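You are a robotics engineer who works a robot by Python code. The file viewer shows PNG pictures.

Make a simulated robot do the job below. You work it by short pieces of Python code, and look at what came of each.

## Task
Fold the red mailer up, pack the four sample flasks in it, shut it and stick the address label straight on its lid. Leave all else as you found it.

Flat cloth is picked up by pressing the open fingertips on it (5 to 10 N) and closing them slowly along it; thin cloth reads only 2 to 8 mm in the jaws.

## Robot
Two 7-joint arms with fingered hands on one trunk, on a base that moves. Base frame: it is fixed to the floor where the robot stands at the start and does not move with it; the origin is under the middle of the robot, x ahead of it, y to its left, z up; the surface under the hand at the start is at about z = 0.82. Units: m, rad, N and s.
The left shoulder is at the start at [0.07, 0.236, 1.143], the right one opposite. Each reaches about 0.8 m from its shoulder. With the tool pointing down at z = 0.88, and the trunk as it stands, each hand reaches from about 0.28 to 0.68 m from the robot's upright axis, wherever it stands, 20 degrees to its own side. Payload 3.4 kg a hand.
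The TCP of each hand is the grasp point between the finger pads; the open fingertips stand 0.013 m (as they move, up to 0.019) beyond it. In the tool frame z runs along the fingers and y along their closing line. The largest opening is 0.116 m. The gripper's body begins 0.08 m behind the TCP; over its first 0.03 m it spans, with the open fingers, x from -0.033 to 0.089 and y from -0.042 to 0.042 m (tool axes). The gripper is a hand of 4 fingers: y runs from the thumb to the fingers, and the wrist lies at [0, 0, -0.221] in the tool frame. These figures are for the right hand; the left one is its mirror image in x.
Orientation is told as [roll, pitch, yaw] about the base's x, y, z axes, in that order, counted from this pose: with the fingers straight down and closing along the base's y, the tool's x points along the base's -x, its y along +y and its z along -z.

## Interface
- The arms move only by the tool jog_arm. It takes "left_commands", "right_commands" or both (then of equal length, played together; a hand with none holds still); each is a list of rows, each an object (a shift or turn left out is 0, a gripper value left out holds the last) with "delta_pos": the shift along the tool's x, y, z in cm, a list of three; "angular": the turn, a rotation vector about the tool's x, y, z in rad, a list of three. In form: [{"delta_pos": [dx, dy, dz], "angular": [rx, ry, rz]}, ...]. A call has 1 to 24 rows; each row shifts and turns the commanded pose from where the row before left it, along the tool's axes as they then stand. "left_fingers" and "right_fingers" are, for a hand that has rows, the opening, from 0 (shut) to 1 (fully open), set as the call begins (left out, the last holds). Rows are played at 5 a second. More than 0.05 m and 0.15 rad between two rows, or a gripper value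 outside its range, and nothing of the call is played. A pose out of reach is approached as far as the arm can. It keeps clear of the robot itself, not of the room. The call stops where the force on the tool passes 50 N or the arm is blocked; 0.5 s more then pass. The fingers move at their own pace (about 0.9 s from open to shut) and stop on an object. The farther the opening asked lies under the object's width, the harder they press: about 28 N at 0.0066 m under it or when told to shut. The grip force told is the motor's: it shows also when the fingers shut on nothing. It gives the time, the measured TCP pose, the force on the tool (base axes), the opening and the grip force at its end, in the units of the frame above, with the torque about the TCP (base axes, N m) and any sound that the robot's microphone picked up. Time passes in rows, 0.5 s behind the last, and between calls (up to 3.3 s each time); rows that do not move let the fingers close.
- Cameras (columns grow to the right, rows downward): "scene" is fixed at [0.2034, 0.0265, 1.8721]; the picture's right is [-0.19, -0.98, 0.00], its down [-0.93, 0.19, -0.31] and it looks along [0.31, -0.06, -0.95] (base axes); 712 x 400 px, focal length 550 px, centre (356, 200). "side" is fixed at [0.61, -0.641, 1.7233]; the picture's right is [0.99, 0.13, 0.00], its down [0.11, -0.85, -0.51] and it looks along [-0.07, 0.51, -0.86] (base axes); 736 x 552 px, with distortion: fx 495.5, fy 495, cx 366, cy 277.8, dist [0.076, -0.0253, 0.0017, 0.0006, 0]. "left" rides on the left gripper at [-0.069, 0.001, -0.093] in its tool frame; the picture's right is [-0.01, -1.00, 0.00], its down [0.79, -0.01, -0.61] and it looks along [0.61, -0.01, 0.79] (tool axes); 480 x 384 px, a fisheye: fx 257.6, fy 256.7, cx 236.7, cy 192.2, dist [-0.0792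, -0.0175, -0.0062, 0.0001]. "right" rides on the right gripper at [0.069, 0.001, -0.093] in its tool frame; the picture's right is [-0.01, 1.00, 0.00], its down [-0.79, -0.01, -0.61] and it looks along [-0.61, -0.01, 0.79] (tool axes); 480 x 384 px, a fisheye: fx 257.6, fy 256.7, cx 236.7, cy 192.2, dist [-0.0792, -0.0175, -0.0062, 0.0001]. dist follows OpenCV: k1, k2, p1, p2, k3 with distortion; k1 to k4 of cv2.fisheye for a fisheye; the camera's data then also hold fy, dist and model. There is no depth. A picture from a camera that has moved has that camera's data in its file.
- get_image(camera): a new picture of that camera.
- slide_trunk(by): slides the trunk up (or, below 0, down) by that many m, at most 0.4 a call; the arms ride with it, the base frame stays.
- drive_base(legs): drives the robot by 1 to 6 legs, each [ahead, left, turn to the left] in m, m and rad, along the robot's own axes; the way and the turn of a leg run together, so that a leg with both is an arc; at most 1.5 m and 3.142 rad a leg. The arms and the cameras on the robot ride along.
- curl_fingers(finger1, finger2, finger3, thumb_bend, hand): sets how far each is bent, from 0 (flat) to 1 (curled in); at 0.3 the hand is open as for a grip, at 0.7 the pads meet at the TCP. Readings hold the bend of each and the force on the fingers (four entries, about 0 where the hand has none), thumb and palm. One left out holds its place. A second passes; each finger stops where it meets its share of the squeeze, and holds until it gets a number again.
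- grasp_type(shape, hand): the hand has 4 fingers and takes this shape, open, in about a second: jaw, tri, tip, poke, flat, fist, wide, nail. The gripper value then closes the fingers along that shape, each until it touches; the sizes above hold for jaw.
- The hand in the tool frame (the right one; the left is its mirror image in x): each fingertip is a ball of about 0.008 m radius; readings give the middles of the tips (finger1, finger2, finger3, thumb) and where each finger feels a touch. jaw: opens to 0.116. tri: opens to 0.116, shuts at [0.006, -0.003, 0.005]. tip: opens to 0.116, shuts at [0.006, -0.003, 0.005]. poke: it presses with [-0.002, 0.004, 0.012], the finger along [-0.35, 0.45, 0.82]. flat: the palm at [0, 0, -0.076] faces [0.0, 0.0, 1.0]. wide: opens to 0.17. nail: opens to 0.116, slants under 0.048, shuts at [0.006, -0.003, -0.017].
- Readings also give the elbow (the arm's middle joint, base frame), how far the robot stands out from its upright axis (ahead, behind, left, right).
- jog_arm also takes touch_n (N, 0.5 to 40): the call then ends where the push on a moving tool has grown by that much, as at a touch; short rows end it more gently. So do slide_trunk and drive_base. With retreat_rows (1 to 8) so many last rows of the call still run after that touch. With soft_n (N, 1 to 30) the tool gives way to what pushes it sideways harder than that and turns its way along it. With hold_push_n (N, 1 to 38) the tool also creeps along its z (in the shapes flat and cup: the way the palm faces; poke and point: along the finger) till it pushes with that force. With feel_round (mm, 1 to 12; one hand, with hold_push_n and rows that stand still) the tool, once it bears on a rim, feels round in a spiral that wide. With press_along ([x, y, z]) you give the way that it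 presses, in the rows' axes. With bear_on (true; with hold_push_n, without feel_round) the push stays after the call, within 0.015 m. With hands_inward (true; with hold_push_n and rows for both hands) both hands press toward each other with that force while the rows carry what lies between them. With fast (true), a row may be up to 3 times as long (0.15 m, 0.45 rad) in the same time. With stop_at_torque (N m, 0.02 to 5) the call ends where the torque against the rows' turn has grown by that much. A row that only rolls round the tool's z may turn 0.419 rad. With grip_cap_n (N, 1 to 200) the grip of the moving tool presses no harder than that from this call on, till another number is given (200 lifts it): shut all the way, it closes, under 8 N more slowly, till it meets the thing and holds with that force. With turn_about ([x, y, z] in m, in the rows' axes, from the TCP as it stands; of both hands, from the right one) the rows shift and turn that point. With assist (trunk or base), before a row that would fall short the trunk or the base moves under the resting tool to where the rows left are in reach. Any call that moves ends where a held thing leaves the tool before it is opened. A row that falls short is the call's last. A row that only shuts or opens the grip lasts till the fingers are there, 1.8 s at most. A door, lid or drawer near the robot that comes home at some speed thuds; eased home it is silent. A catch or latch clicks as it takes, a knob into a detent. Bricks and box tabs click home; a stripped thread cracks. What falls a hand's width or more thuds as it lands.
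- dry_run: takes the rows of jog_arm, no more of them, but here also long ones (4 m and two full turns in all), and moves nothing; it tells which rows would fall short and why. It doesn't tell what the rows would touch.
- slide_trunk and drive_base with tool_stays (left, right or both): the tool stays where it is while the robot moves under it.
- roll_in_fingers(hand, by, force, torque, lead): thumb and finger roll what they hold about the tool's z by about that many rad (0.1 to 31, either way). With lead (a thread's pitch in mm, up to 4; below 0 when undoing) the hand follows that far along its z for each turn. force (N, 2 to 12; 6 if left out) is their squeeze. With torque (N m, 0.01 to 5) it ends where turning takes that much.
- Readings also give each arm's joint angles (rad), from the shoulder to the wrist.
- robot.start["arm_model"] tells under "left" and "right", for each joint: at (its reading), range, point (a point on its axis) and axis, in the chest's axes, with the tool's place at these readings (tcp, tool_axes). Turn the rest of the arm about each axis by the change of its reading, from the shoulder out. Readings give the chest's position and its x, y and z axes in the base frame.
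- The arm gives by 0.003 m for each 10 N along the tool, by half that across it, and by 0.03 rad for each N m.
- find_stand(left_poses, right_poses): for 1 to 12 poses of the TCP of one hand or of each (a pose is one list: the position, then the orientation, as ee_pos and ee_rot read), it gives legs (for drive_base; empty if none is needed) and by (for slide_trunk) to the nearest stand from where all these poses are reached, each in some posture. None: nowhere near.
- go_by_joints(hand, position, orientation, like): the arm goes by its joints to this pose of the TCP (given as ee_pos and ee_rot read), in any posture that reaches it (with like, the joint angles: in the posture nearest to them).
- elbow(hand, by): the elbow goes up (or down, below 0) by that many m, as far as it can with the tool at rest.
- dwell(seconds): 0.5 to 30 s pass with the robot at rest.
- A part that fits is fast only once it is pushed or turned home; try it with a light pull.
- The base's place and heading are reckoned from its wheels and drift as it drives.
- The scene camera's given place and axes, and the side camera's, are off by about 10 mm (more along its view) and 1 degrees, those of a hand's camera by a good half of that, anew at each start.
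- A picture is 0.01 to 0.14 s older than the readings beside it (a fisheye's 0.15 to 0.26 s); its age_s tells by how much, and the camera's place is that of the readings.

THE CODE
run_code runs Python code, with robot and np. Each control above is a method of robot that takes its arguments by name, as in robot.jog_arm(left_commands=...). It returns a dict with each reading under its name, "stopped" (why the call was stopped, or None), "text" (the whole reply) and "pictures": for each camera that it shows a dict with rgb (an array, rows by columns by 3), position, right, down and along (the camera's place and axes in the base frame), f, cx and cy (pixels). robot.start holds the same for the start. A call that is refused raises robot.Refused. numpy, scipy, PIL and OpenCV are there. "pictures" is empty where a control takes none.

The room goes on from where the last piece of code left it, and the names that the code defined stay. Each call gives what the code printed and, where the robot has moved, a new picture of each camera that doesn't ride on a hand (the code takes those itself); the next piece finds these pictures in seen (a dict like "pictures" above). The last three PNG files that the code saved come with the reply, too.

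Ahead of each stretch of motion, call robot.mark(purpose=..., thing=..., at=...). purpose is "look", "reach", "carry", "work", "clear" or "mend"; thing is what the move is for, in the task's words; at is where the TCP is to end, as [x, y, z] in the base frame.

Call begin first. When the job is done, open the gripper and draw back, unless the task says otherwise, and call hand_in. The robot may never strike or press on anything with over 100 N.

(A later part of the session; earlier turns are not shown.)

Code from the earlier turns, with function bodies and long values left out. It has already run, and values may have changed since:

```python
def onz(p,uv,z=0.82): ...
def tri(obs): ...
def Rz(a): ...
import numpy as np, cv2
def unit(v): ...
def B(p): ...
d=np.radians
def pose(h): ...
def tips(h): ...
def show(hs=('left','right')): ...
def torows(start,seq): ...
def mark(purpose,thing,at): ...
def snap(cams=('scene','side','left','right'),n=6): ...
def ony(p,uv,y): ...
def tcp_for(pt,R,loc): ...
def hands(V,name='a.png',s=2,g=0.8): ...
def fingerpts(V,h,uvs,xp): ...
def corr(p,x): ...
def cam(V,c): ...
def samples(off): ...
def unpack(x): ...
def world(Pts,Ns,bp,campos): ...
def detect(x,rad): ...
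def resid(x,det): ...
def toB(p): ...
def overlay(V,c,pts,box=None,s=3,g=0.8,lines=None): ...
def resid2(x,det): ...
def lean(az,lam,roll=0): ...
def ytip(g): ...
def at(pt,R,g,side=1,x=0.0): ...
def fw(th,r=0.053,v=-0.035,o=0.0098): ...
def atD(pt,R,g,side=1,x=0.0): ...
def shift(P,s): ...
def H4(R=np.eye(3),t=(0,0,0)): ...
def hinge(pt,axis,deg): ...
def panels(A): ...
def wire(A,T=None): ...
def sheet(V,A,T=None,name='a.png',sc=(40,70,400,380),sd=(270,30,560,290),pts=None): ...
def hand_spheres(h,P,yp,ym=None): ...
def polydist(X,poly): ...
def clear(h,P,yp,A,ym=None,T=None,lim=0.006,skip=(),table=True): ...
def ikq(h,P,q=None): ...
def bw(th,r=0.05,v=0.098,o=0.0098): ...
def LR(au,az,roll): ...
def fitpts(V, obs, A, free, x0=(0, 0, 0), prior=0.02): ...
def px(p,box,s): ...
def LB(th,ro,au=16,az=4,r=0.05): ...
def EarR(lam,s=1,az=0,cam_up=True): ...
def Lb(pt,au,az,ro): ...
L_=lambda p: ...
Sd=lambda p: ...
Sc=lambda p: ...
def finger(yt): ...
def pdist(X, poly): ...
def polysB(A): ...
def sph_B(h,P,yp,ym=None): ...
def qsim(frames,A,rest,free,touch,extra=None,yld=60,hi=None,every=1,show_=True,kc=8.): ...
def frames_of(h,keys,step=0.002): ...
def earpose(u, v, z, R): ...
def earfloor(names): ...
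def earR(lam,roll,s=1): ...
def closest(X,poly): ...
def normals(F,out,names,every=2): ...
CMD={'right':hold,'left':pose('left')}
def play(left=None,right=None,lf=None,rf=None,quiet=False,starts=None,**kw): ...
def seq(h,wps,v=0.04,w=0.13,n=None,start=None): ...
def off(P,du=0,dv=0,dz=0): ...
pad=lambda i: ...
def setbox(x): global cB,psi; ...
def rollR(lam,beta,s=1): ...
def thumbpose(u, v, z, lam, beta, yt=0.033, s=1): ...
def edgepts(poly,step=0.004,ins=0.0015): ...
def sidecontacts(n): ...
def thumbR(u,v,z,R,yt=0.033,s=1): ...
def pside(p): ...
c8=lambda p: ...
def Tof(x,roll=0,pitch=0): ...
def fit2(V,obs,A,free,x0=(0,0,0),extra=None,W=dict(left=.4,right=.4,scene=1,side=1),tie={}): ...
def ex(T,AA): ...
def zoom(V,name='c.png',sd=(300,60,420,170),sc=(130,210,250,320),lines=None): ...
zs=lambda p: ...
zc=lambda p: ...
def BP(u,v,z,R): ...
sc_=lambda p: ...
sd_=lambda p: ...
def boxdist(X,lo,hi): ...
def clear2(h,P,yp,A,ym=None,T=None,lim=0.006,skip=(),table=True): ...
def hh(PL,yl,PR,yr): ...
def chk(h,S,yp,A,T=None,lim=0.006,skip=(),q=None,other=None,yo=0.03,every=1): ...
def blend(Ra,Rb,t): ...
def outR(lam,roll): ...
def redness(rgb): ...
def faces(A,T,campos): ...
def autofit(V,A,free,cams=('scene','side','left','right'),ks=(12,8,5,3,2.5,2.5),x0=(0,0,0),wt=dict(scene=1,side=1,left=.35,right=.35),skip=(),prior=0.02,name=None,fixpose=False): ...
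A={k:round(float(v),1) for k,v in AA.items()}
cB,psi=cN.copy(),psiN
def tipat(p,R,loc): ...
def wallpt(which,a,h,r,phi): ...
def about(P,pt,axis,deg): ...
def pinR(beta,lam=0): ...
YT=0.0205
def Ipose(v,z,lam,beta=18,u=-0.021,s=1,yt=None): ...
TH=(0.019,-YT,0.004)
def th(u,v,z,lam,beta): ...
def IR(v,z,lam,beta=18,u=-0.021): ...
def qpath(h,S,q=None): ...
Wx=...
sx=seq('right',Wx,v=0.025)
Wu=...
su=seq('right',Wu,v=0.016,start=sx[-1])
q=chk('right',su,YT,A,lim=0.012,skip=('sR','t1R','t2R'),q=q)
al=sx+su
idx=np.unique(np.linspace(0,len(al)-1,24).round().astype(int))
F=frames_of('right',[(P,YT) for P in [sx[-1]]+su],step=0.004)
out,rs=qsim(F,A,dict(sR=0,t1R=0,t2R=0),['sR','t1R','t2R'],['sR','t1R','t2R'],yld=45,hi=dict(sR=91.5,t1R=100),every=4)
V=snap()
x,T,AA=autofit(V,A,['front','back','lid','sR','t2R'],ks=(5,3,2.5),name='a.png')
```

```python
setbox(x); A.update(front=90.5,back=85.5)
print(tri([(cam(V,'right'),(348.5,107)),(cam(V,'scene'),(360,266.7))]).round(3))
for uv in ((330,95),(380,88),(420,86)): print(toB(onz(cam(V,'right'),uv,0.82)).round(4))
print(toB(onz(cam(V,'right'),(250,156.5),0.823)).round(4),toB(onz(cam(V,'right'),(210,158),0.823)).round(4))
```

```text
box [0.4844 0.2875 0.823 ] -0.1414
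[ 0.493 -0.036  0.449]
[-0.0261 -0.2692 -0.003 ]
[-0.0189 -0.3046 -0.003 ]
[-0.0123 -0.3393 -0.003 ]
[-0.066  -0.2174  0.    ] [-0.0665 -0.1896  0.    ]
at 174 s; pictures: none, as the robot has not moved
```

```python
def thy(u,v,z,lam,beta,yaw=0): return tipat((u,-v,z),Rz(d(yaw))@pinR(beta,lam),TH)
Wx=[th(-0.089,0.214,0.004,22,32),th(-0.076,0.215,-0.023,22,32),th(-0.054,0.215,-0.046,22,32)]
sx=seq('right',Wx,v=0.02)
Wu=[th(-0.053,0.216,-0.01,23,31),th(-0.051,0.212,0.026,25,28),thy(-0.049,0.198,0.058,29,20,2),thy(-0.047,0.178,0.082,34,9,5),thy(-0.045,0.158,0.096,36,-1,8)]
su=seq('right',Wu,v=0.016,start=sx[-1])
chk('right',sx,YT,A,lim=0.012)
t=robot.dry_run(right_commands=torows(CMD['right'],sx+su))['text'].split('\n')[0]; print(len(sx+su),t[:300])
if t.startswith('every'):
    mark('reach','red mailer (right side wall)',sx[-1][0])
    r=play(right=sx,rf=0.2155)
    if not r['stopped'] and np.linalg.norm(r['right_wrist_force'])<6:
        mark('work','red mailer (right side wall)',su[-1][0]); r=play(right=su)
    print(toB(tips('right')).round(4)); show(('left',))
    V=snap(); x,T,AA=autofit(V,{**A,'sR':62,'t1R':13,'t2R':11},['front','back','lid','sR','t2R','roll'],ks=(10,7,5,3,2.5),name='a.png')
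```

```text
0 [-0.09  -0.222  0.028] e0 j4 2.38 j6 1.39 j7 1.00 el -0.22 |  | 
1 [-0.102 -0.227  0.012] e0 j4 2.39 j6 1.42 j7 1.06 el -0.21 |  | 
2 [-0.107 -0.23  -0.004] e0 j4 2.38 j6 1.41 j7 1.10 el -0.21 |  | 
3 [-0.104 -0.231 -0.021] e0 j4 2.34 j6 1.39 j7 1.11 el -0.21 |  | 
4 [-0.093 -0.232 -0.038] e0 j4 2.29 j6 1.34 j7 1.11 el -0.21 |  | 
5 [-0.081 -0.232 -0.052] e0 j4 2.23 j6 1.29 j7 1.10 el -0.21 | thd-t2R:8 | 
6 [-0.072 -0.232 -0.06 ] e0 j4 2.20 j6 1.25 j7 1.10 el -0.22 | thd-t2R:4 thp-t2R:3 | 
19 every row is in reach
7 rows
t 176.3 stopped None base [0.0315, 0.0673, -0.003] chest [0.0307, 0.0696, 1.1419]
  right pos [0.3812, 0.0681, 0.7601] rot [-0.446, 0.509, 2.777] F [0.4, 0.3, -0.9] M [0.02, -0.01, 0.02] gap 0.0247 gf 0.1 ff [0.0, 0.0, 0.0, 0.1, 0.0, 0.1]
     q [1.48, 0.262, -2.292, 2.196, -2.834, 1.25, 1.094] elbow [0.3651, -0.217, 1.0954]
  > left_touch: [[-0.0185, 0.0039, 0.0027], [0.0187, 0.0036, 0.0025], [0.0181, -0.0056, 0.0015], [-0.018, -0.0056, 0.003]]
  > right joints allow a turn about the tool's z of: [1.92, -4.538]
12 rows
t 180.1 stopped None base [0.0315, 0.0673, -0.003] chest [0.0312, 0.0698, 1.1397]
  right pos [0.3996, 0.1184, 0.9088] rot [-0.628, -0.016, -3.131] F [0.7, 0.4, -0.1] M [0.0, -0.01, -0.01] gap 0.0233 gf 0.0 ff [0.0, 0.0, 0.0, 0.0, 0.0, 0.0]
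     q [1.915, 0.529, -2.08, 2.075, -1.274, 0.531, -0.262] elbow [0.3409, -0.2857, 1.2104]
  > left_touch: [[-0.0192, 0.0042, 0.0019], [0.0181, 0.0017, 0.002], [0.018, -0.0079, 0.0031], [-0.0187, -0.0043, 0.0015]]
  > right joints allow a turn about the tool's z of: [4.712, -2.793]
[[-0.0391 -0.1891  0.0701]
 [-0.0769 -0.1962  0.0705]
 [-0.0819 -0.1634  0.0933]
 [-0.0437 -0.1576  0.0932]]
t 180.1 stopped None base [0.0315, 0.0673, -0.003] chest [0.0312, 0.0698, 1.1397]
  left pos [0.4993, 0.391, 0.8576] rot [-0.003, -0.315, -0.146] F [-0.4, -3.5, 11.2] M [-0.08, 0.06, 0.05] gap 0.014 gf 21.7 ff [20.3, 15.4, 17.4, 0.0, 22.1, 0.1]
     q [1.562, 1.372, -1.794, 2.047, -1.859, 1.1, -0.969] elbow [0.1805, 0.5661, 1.1307]
  > left_touch: [[-0.0192, 0.0042, 0.0019], [0.0181, 0.0017, 0.002], [0.018, -0.0079, 0.0031], [-0.0187, -0.0043, 0.0015]]
  > right joints allow a turn about the tool's z of: [4.712, -2.793]
pose [ 0.0069 -0.0029  0.0674] {'front': 90.5, 'back': 83.4, 'lid': 2.9, 'sR': 61.2, 't2R': 171.3, 'roll': -0.2} n 1019 med 0.42
at 180 s; pictures: scene, side, a.png, h_a.png
```

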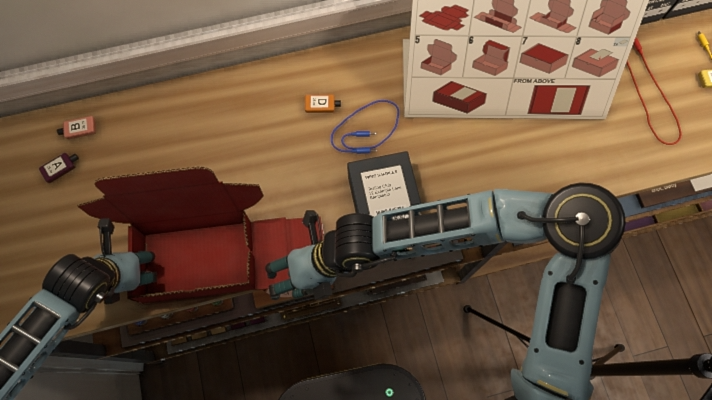

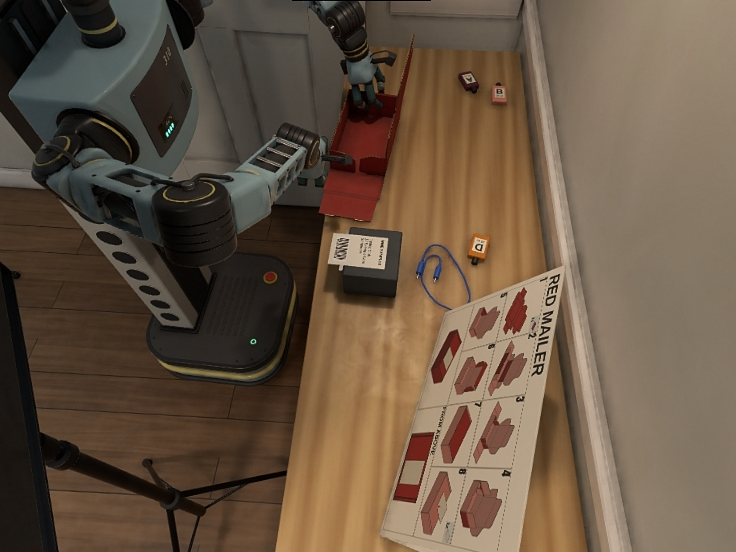

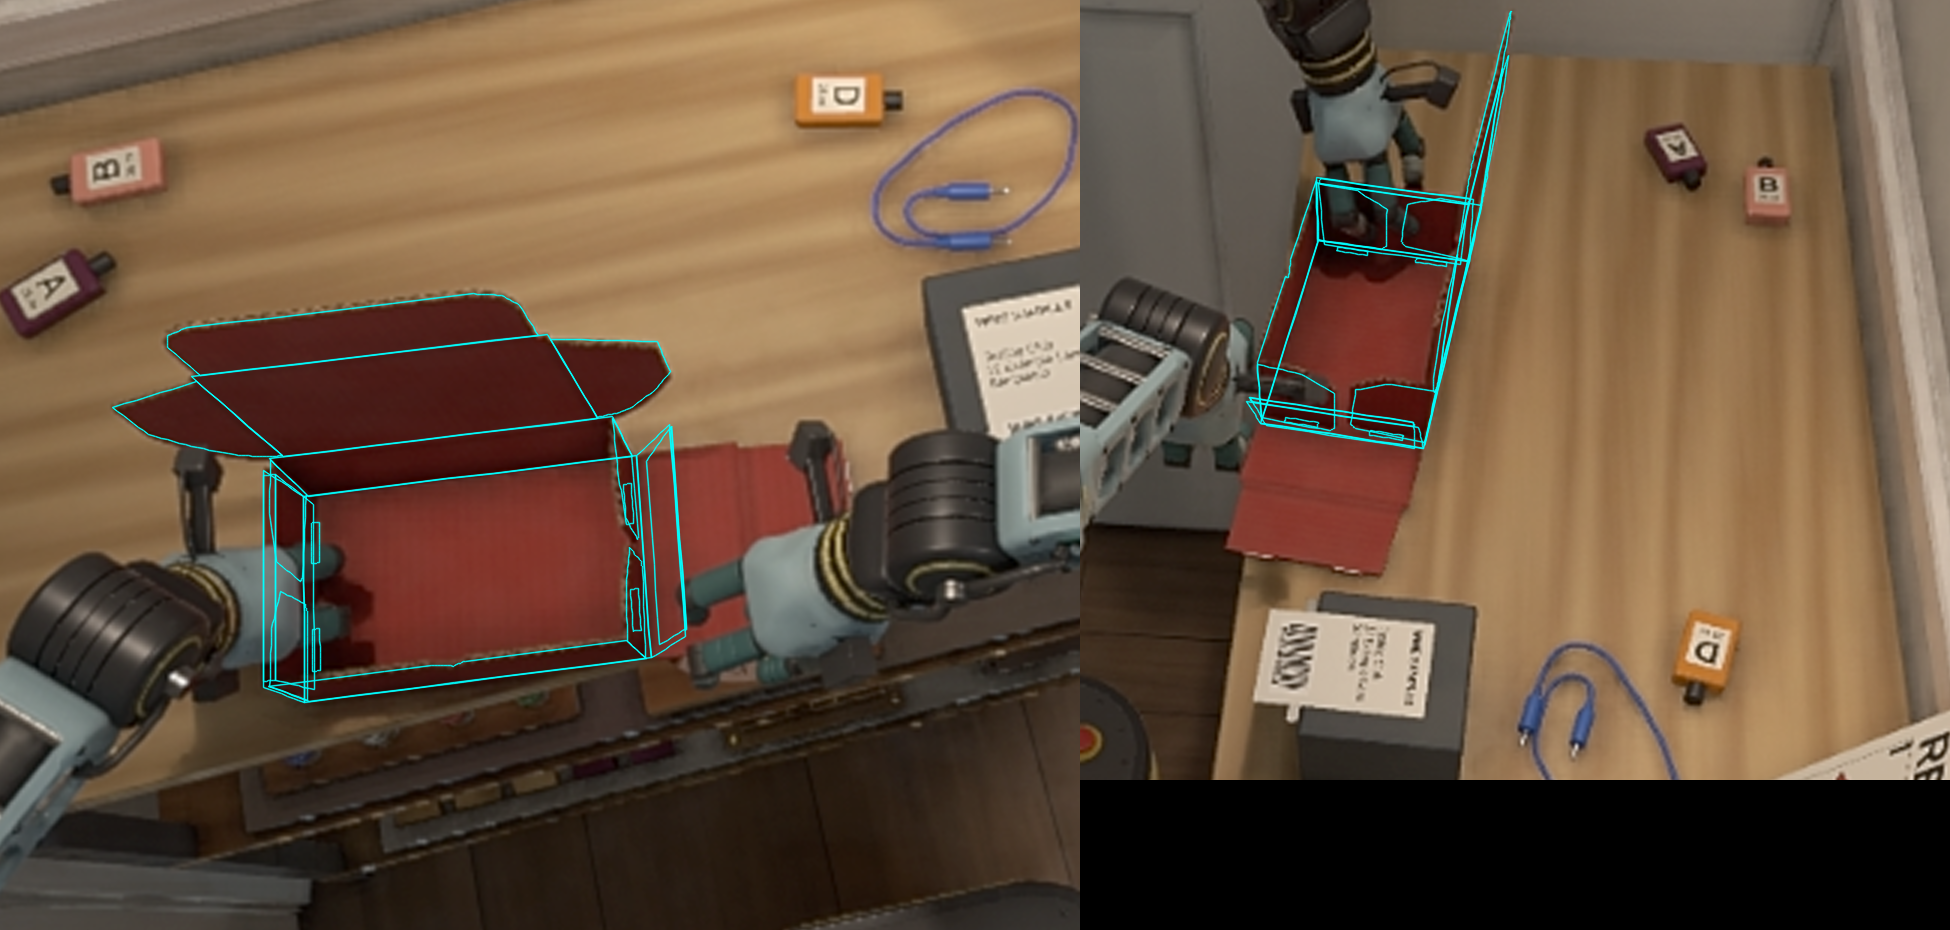

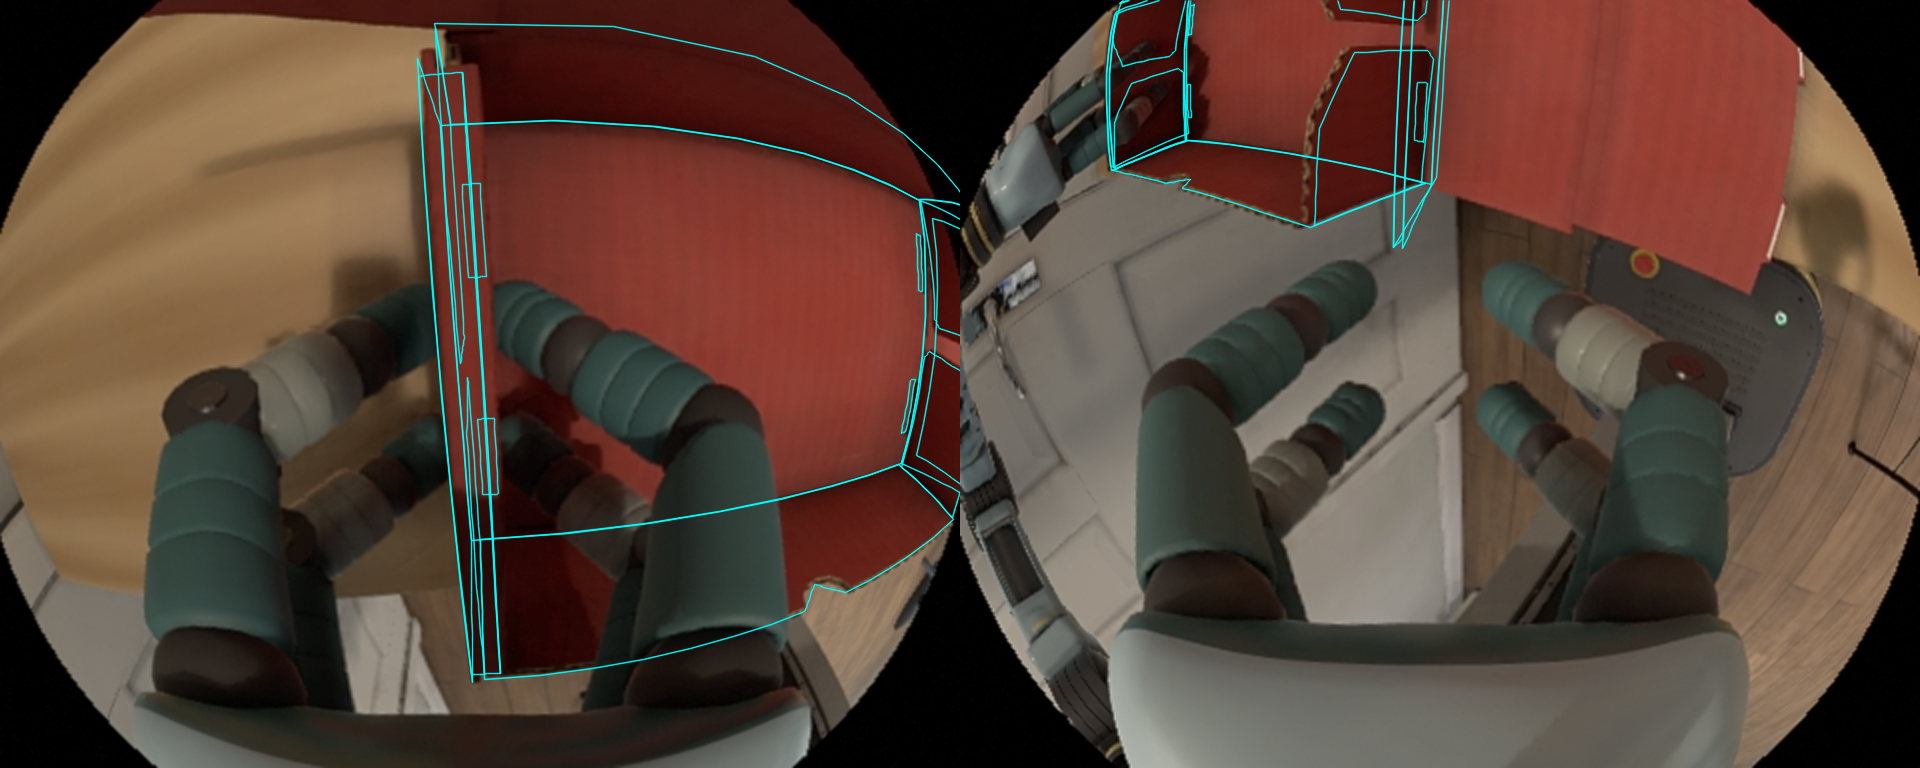

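```python
x,T,AA=autofit(V,{**A,'sR':6,'t1R':1,'t2R':1},['front','back','lid','sR','t2R','roll'],x0=(0.007,-0.003,0.067),ks=(8,6,4,3,2.5),name='a.png')
```

```text
pose [ 0.0065 -0.0031  0.0662] {'front': 90.9, 'back': 82.9, 'lid': 3.4, 'sR': 2.4, 't2R': -8.2, 'roll': -0.3} n 1198 med 0.41
at 180 s; pictures: a.png, h_a.png
```

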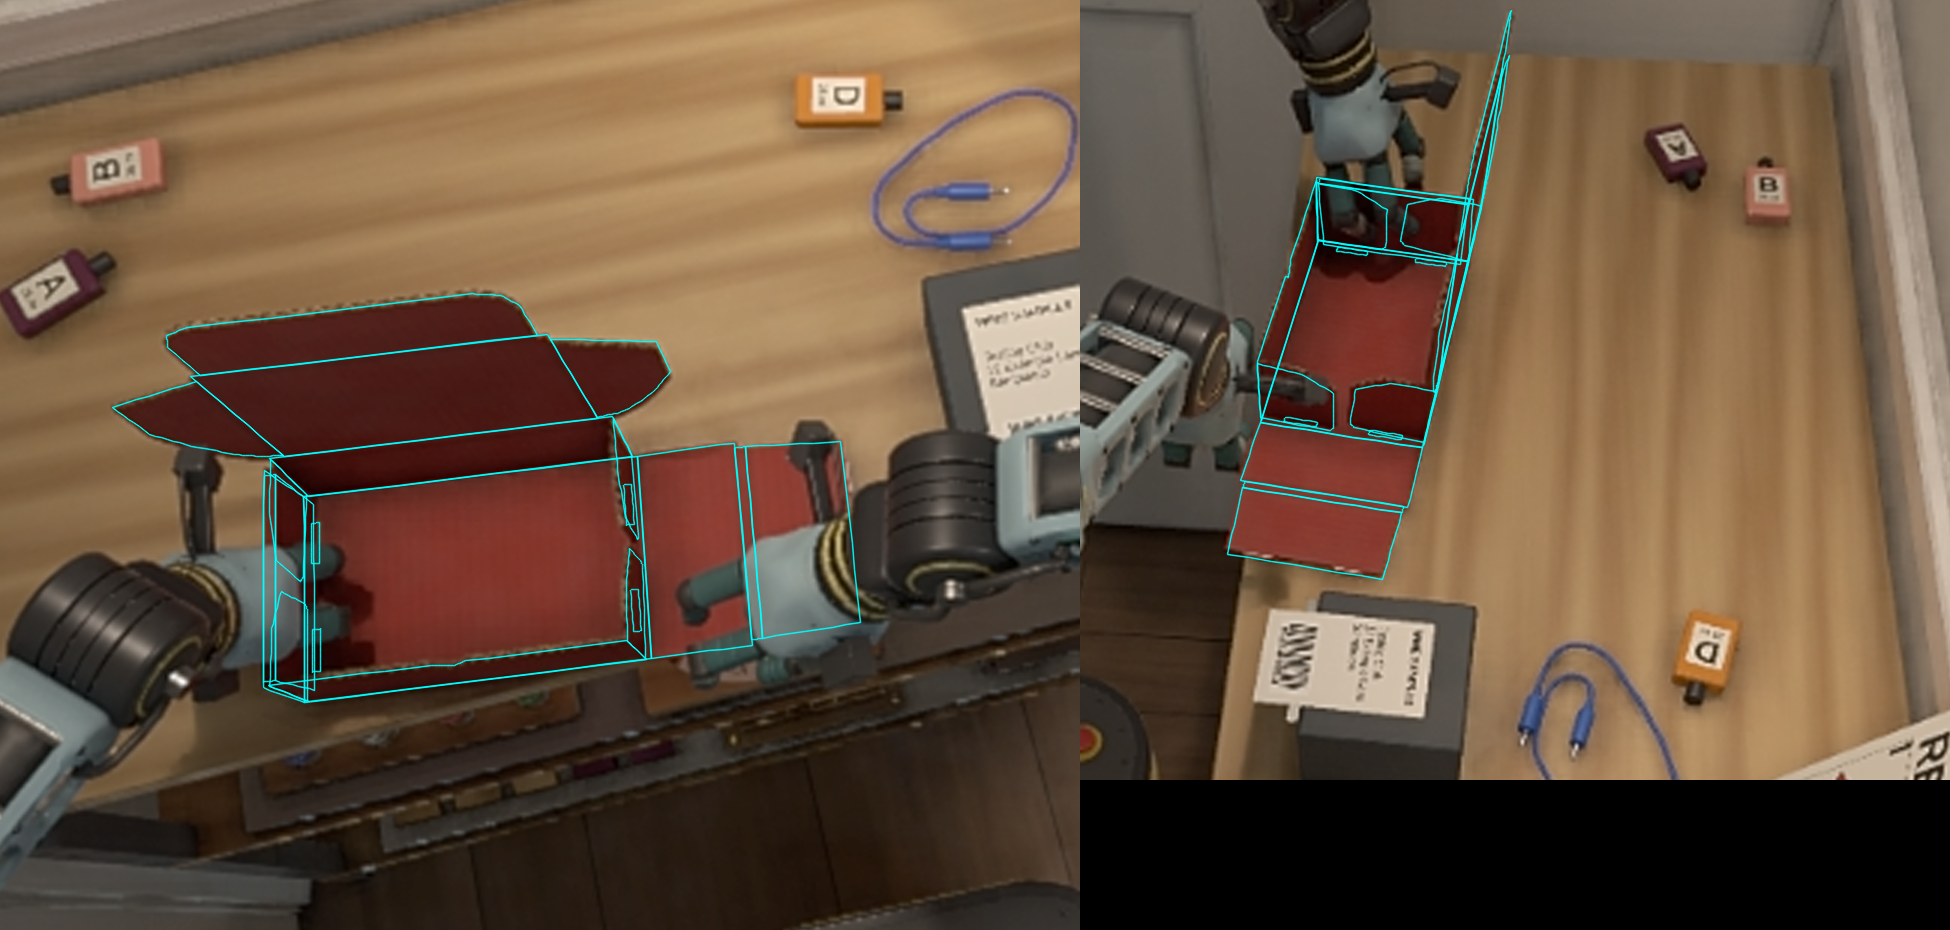

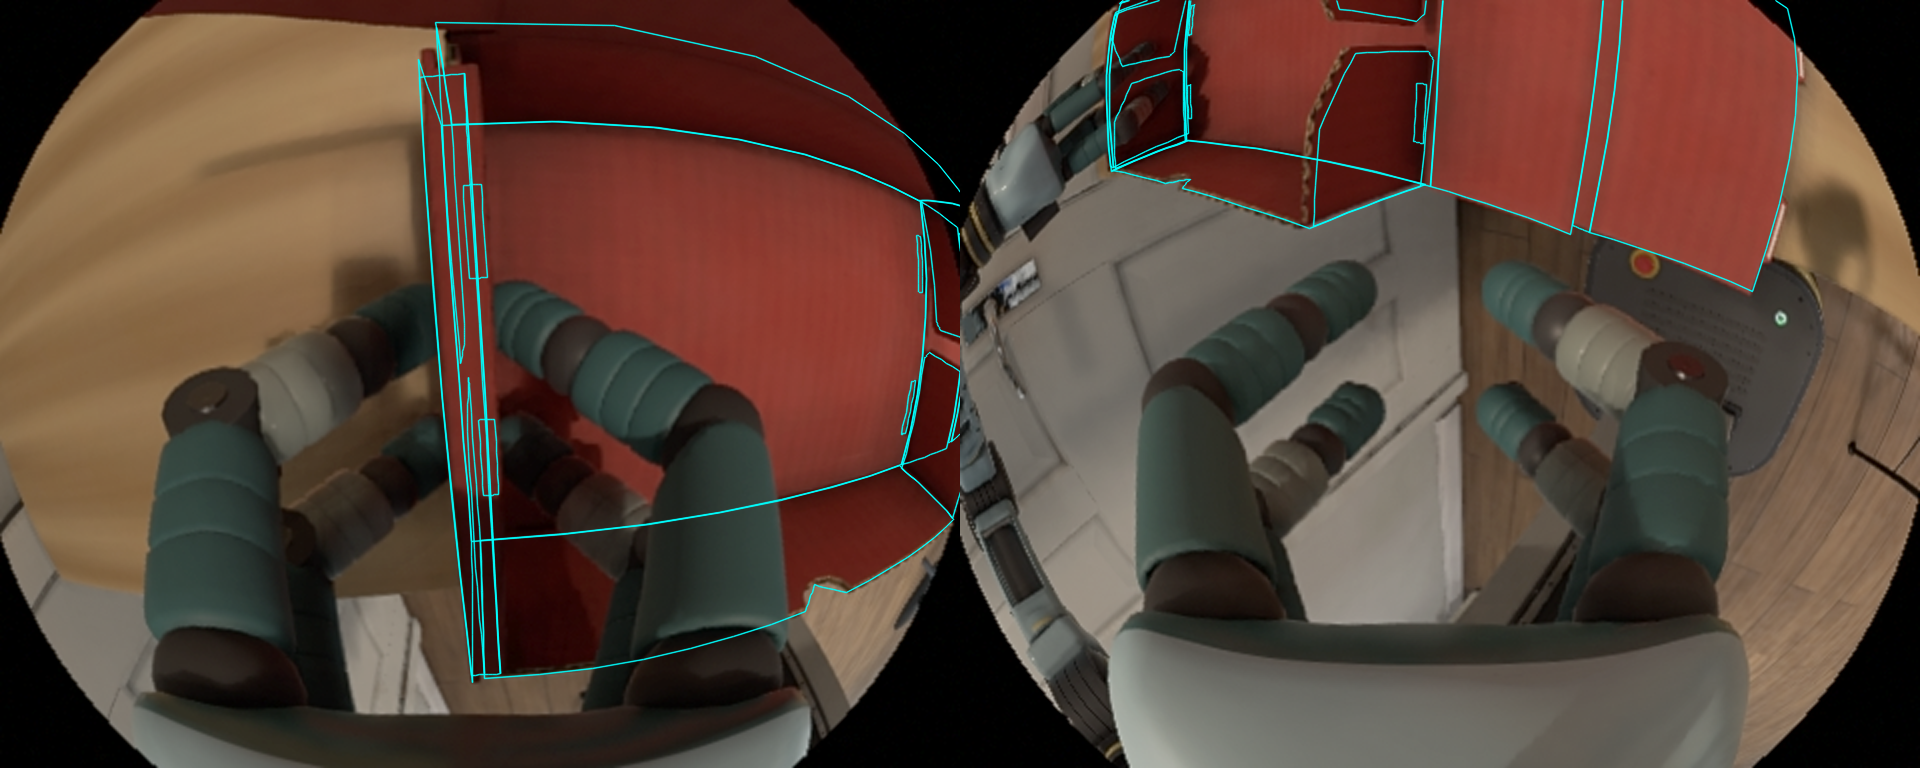

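```python
setbox(x); A.update(back=85,lid=1)
L0=CMD['left']; print(toB(L0[0]),toB(pose('left')[0]))
c=toB(pose('left')[0]); sl=[off(L0,0,0,0.003),off(L0,0,0,0.0055)]+[off(about(L0,c,(0,0,1),-4.9*t),-0.003*t,0,0.0055) for t in(0.2,0.5,0.8,1)]
cB0,psi0=cB.copy(),psi
cw=B(c); cB=cw+Rz(d(-4.9))@(cB-cw)+Rz(psi)@np.array([-0.003,0,0]); psi=psi-d(4.9); print(cB,psi)
yh=0.033; F1=(0.019,yh,0.004)
def hk(u,v,z,lam,beta=2): return tipat((u,-v,z),pinR(beta,lam),F1)
sr=seq('right',[hk(-0.044,0.245,0.045,40),hk(-0.044,0.266,0.02,42)],v=0.02)
chk('right',sr,yh,A,lim=0.012)
mark('mend','red mailer',sl[-1][0])
r=play(left=sl,right=sr,rf=0.43)
V=snap(); x,T,AA=autofit(V,A,['front','back','lid','sR','roll'],ks=(8,6,4,3,2.5),name='a.png')
```

```text
box [0.4904 0.2834 0.823 ] -0.0752
[-0.00149064  0.10892134  0.02827344] [0.0007584  0.10792186 0.0346    ]
[0.47828975 0.28481565 0.823     ] -0.16071511532611243
0 [-0.056 -0.189  0.085] e0 j4 2.14 j6 0.47 j7 -0.16 el -0.29 |  | 
1 [-0.061 -0.207  0.078] e0 j4 2.25 j6 0.35 j7 0.10 el -0.3 |  | 
2 [-0.063 -0.223  0.068] e0 j4 2.32 j6 0.33 j7 0.42 el -0.32 |  | 
3 [-0.064 -0.236  0.055] e0 j4 2.34 j6 0.31 j7 0.42 el -0.33 |  | 
4 [-0.063 -0.244  0.045] e0 j4 2.33 j6 0.30 j7 0.41 el -0.34 |  | 
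6 rows
t 182.5 stopped None base [0.0315, 0.0673, -0.003] chest [0.033, 0.0707, 1.1369]
  left pos [0.4968, 0.3924, 0.8575] rot [0.0, -0.308, -0.232] F [-0.3, -0.1, 0.2] M [0.05, -0.01, 0.04] gap 0.0138 gf 22.3 ff [20.0, 14.7, 14.4, 0.0, 20.2, 0.0]
     q [1.569, 1.393, -1.787, 2.053, -1.822, 1.101, -1.082] elbow [0.1781, 0.5701, 1.1272]
  right pos [0.3771, 0.0539, 0.8656] rot [-0.733, 0.018, 2.965] F [0.4, 0.5, 0.1] M [0.0, -0.01, 0.02] gap 0.0494 gf 0.0 ff [0.0, 0.0, 0.0, 0.0, 0.0, 0.0]
     q [1.827, 0.85, -2.243, 2.344, -2.004, 0.391, 0.251] elbow [0.2963, -0.3574, 1.1705]
  > left_touch: [[-0.0184, 0.0043, 0.0021], [0.0181, 0.0019, 0.0024], [0.0193, -0.0083, 0.0029], [-0.0195, -0.0045, 0.0023]]
  > left joints allow a turn about the tool's z of: [1.92, -4.014]
  > right joints allow a turn about the tool's z of: [2.967, -4.189]
pose [-0.      0.0008 -0.0048] {'front': 90.7, 'back': 85.2, 'lid': 0.5, 'sR': -0.2, 'roll': 0.1} n 1121 med 0.26
at 183 s; pictures: scene, side, a.png, h_a.png
```

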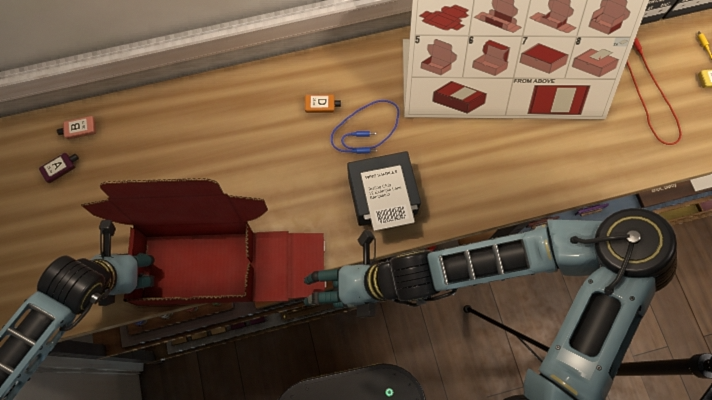

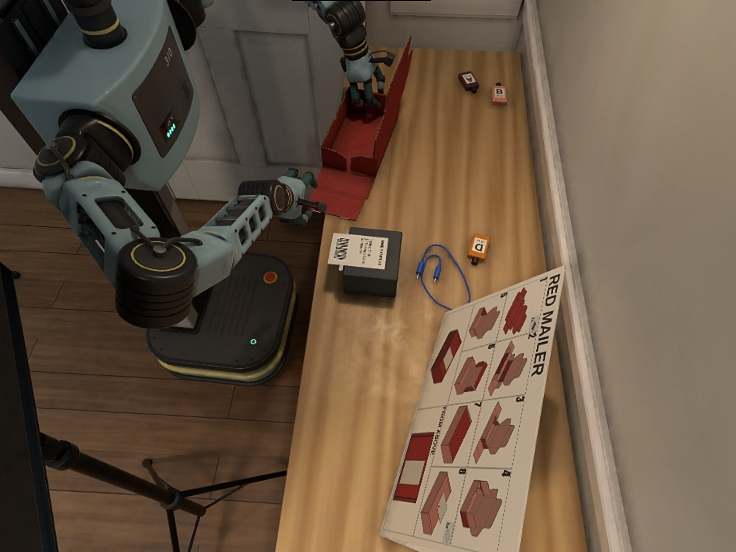

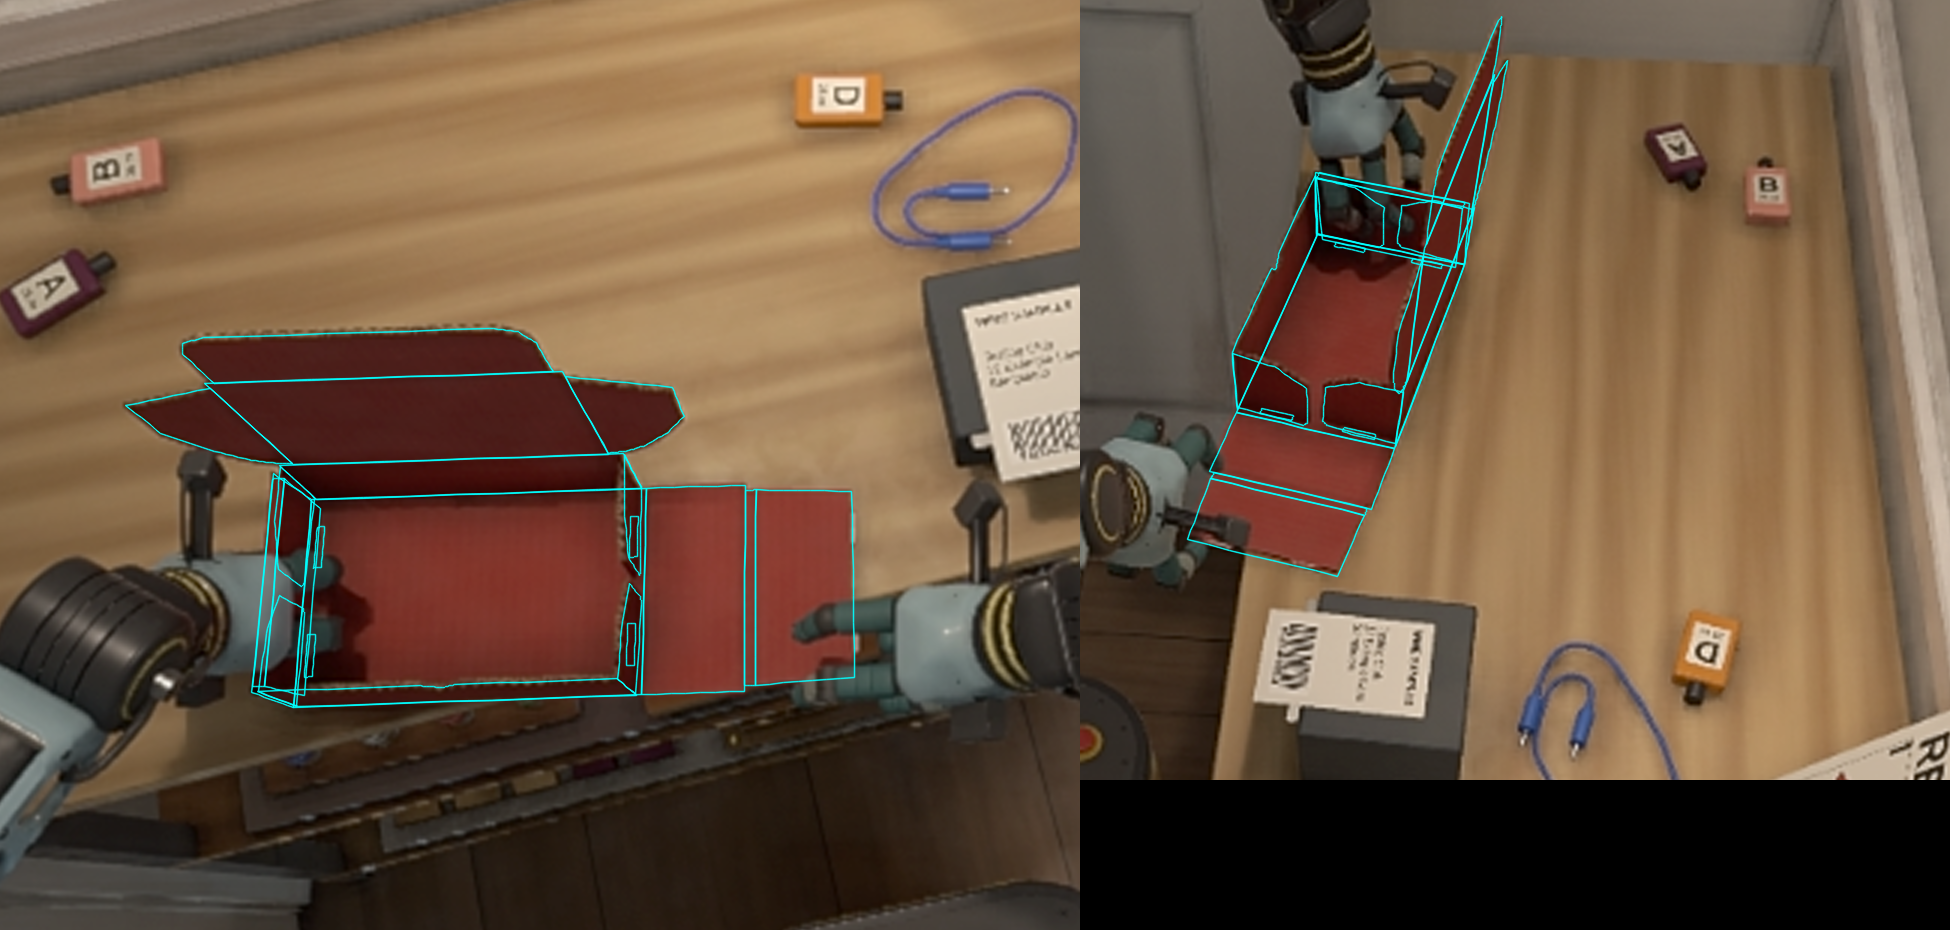

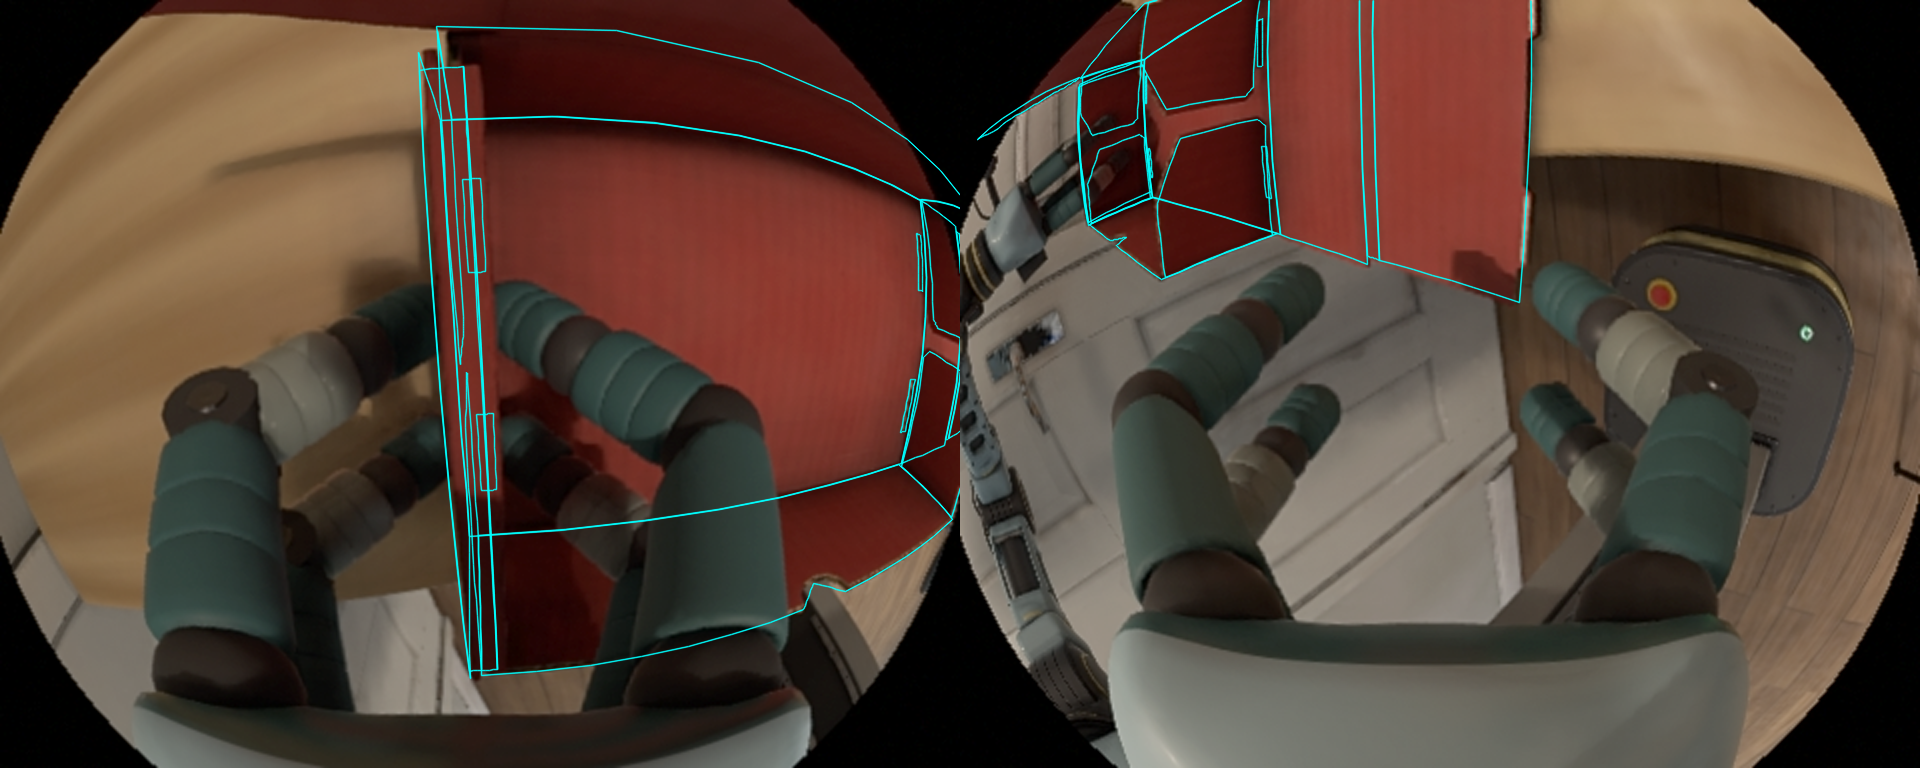

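```python
setbox(x); A.update(back=85.3,lid=0.4,front=90.7)
RL=rollR(-4,18); LF=(0.019,-0.046,0.004)
PL=tipat((-0.014,0.045,0.008),RL,LF); L0=CMD['left']
sl=[L0,L0]+seq('left',[off(PL,0,0.002,0.006),off(PL,0,0,-0.0055)],v=0.008)
chk('left',sl[2:],0.046,A,lim=0.008)
sr=seq('right',[hk(-0.039,0.266,-0.004,42),hk(-0.037,0.25,-0.02,42),hk(-0.036,0.225,-0.025,42)],v=0.014)
chk('right',sr,yh,A,lim=0.008)
print(robot.dry_run(left_commands=torows(CMD['left'],sl+[sl[-1]]*max(0,len(sr)-len(sl))),right_commands=torows(CMD['right'],sr+[sr[-1]]*max(0,len(sl)-len(sr))))['text'].split('\n')[0][:300],len(sl),len(sr))
Wu=[hk(-0.036,0.226,0.0,42),hk(-0.036,0.221,0.035,42),hk(-0.036,0.203,0.068,40),hk(-0.036,0.175,0.095,37),hk(-0.036,0.14,0.111,33),hk(-0.036,0.11,0.113,29),hk(-0.036,0.088,0.108,26)]
su=seq('right',Wu,v=0.02,start=sr[-1])
chk('right',su,yh,A,lim=0.012,skip=('sR','t1R','t2R'),other=[sl[-1]],yo=0.046,every=2)
F=frames_of('right',[(P,yh) for P in [sr[-1]]+su],step=0.005)
out,rs=qsim(F,A,dict(sR=0,t1R=0,t2R=0),['sR','t1R','t2R'],['sR','t1R','t2R'],yld=45,hi=dict(sR=91.5,t1R=100),every=4)
```

```text
box [0.4784 0.2856 0.823 ] -0.1655
0 [-0.     0.103  0.033] e0 j4 2.06 j6 1.10 j7 -1.03 el 0.57 |  | 
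1 [0.002 0.096 0.031] e0 j4 2.07 j6 1.13 j7 -0.94 el 0.57 |  | 
2 [0.003 0.092 0.027] e0 j4 2.08 j6 1.15 j7 -0.87 el 0.56 | f3t-floor:5 f3t-table:8 | 
3 [0.003 0.091 0.02 ] e0 j4 2.08 j6 1.13 j7 -0.86 el 0.56 | f3t-floor:-1 f2p-sL:7 f2p-t1L:7 f2t-table:8 f3t-table:2 | 
4 [0.003 0.09  0.015] e0 j4 2.07 j6 1.12 j7 -0.86 el 0.56 | f3d-floor:4 f3t-floor:-6 tht-floor:5 f2p-sL:4 f2p-t1L:4 f2t-table:3 f3d-table:7 f3t-table:-3 | 
0 [-0.061 -0.245  0.035] e0 j4 2.33 j6 0.39 j7 0.28 el -0.36 |  | 
1 [-0.058 -0.244  0.022] e0 j4 2.30 j6 0.38 j7 0.29 el -0.35 |  | 
2 [-0.057 -0.237  0.011] e0 j4 2.26 j6 0.38 j7 0.33 el -0.35 |  cam-LABEL:13 | 
3 [-0.056 -0.225  0.004] e0 j4 2.22 j6 0.40 j7 0.37 el -0.34 |  | 
4 [-0.055 -0.212  0.   ] e0 j4 2.19 j6 0.41 j7 0.40 el -0.33 | f1d-t2R:6 | 
5 [-0.055 -0.203 -0.   ] e0 j4 2.17 j6 0.42 j7 0.42 el -0.32 | f1d-t2R:3 | 
every row is in reach 7 6
0 [-0.055 -0.204  0.011] e0 j4 2.19 j6 0.42 j7 0.44 el -0.32 |  | f3p/tht:197
2 [-0.055 -0.201  0.049] e0 j4 2.25 j6 0.43 j7 0.40 el -0.32 |  | f3p/tht:195
4 [-0.055 -0.186  0.083] e0 j4 2.25 j6 0.47 j7 0.37 el -0.31 |  | f3p/tht:186
6 [-0.055 -0.16   0.111] e0 j4 2.18 j6 0.55 j7 0.34 el -0.28 |  | wrist/f3p:158
8 [-0.055 -0.127  0.129] e0 j4 2.05 j6 0.64 j7 0.31 el -0.24 |  | wrist/f3p:118
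10 [-0.055 -0.089  0.132] e0 j4 1.87 j6 0.74 j7 0.27 el -0.19 |  | wrist/f3p:76
12 [-0.055 -0.06   0.125] e0 j4 1.71 j6 0.82 j7 0.23 el -0.15 |  | wrist/f3p:47
0 sR=0 t1R=0 t2R=0 | f1d-t2R 0.0N
4 sR=5 t1R=2 t2R=2 | f1d-t2R 0.1N
8 sR=11 t1R=4 t2R=3 | f1d-t2R 0.2N
12 sR=17 t1R=6 t2R=5 | f1d-t2R 0.3N
16 sR=24 t1R=7 t2R=6 | f1t-t2R 0.4N
20 sR=31 t1R=9 t2R=8 | f1t-t2R 0.5N
24 sR=36 t1R=11 t2R=10 | f1t-t2R 0.6N
28 sR=42 t1R=13 t2R=11 | f1t-t2R 0.7N
32 sR=49 t1R=15 t2R=13 | f1t-t2R 0.8N
36 sR=56 t1R=15 t2R=13 | f1t-t2R 0.8N
40 sR=63 t1R=15 t2R=13 | f1t-t2R 0.8N
44 sR=71 t1R=15 t2R=13 | f1t-t2R 0.8N
48 sR=79 t1R=14 t2R=12 | f1t-t2R 0.8N
52 sR=86 t1R=14 t2R=12 | f1t-t2R 0.8N
56 sR=92 t1R=17 t2R=15 | f1t-t2R 1.0N
57 sR=92 t1R=19 t2R=17 | f1t-t2R 1.2N
at 183 s; pictures: scene, side
```

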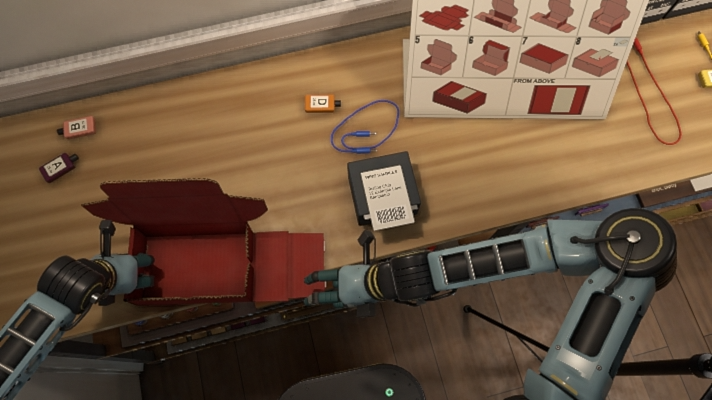

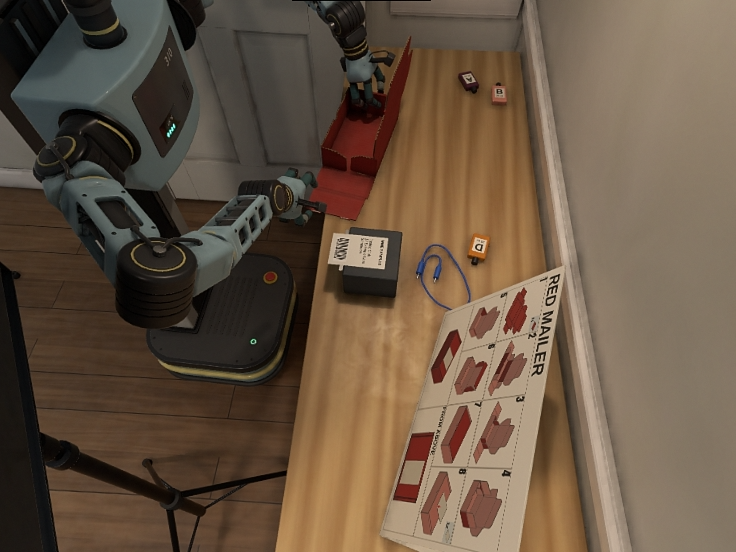

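```python
PL=tipat((-0.014,0.048,0.008),RL,LF)
sl=[L0,L0]+seq('left',[off(PL,0,0.002,0.006),off(PL,0,0,-0.0055)],v=0.008)
mark('reach','red mailer (right side wall)',sr[-1][0])
r=play(left=sl,right=sr,lf=0.45); print(toB(tips('left')).round(4),toB(tips('right')).round(4))
V=snap(); x,T,AA=autofit(V,A,['front','back','lid','sR','roll'],ks=(6,4,3,2.5),name='a.png')
```

```text
7 rows
t 184.7 stopped None base [0.0315, 0.0674, -0.003] chest [0.0315, 0.0699, 1.1444]
  left pos [0.4964, 0.3767, 0.8442] rot [0.062, -0.313, -0.184] F [1.2, 2.5, 11.9] M [-0.5, 0.31, -0.03] gap 0.0743 gf 0.0 ff [0.1, 0.0, 12.8, 0.0, 0.0, 0.1]
     q [1.546, 1.307, -1.833, 2.07, -1.969, 1.108, -0.874] elbow [0.2006, 0.5607, 1.1366]
  right pos [0.3909, 0.0941, 0.8206] rot [-0.737, 0.027, 2.957] F [0.4, 0.4, 0.4] M [0.01, 0.01, -0.01] gap 0.0493 gf 0.0 ff [0.1, 0.1, 0.0, 0.1, 0.0, 0.0]
     q [1.546, 0.684, -2.114, 2.157, -2.262, 0.417, 0.424] elbow [0.3266, -0.3211, 1.1227]
  > left_touch: [-, -, [0.0235, -0.0485, 0.0124], -]
  > left joints allow a turn about the tool's z of: [2.094, -3.84]
  > right joints allow a turn about the tool's z of: [3.84, -4.189]
[[ 0.0225  0.1388  0.0248]
 [-0.014   0.1392  0.0145]
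 [-0.0141  0.0489  0.008 ]
 [ 0.0211  0.0465  0.0194]] [[-0.0352 -0.2248 -0.028 ]
 [-0.0735 -0.2242 -0.0288]
 [-0.0738 -0.1748  0.0155]
 [-0.0352 -0.1753  0.0166]]
pose [ 0.0001  0.0003 -0.0006] {'front': 90.7, 'back': 85.4, 'lid': 0.3, 'sR': -0.3, 'roll': 0.0} n 1023 med 0.28
at 185 s; pictures: scene, side, a.png, h_a.png
```

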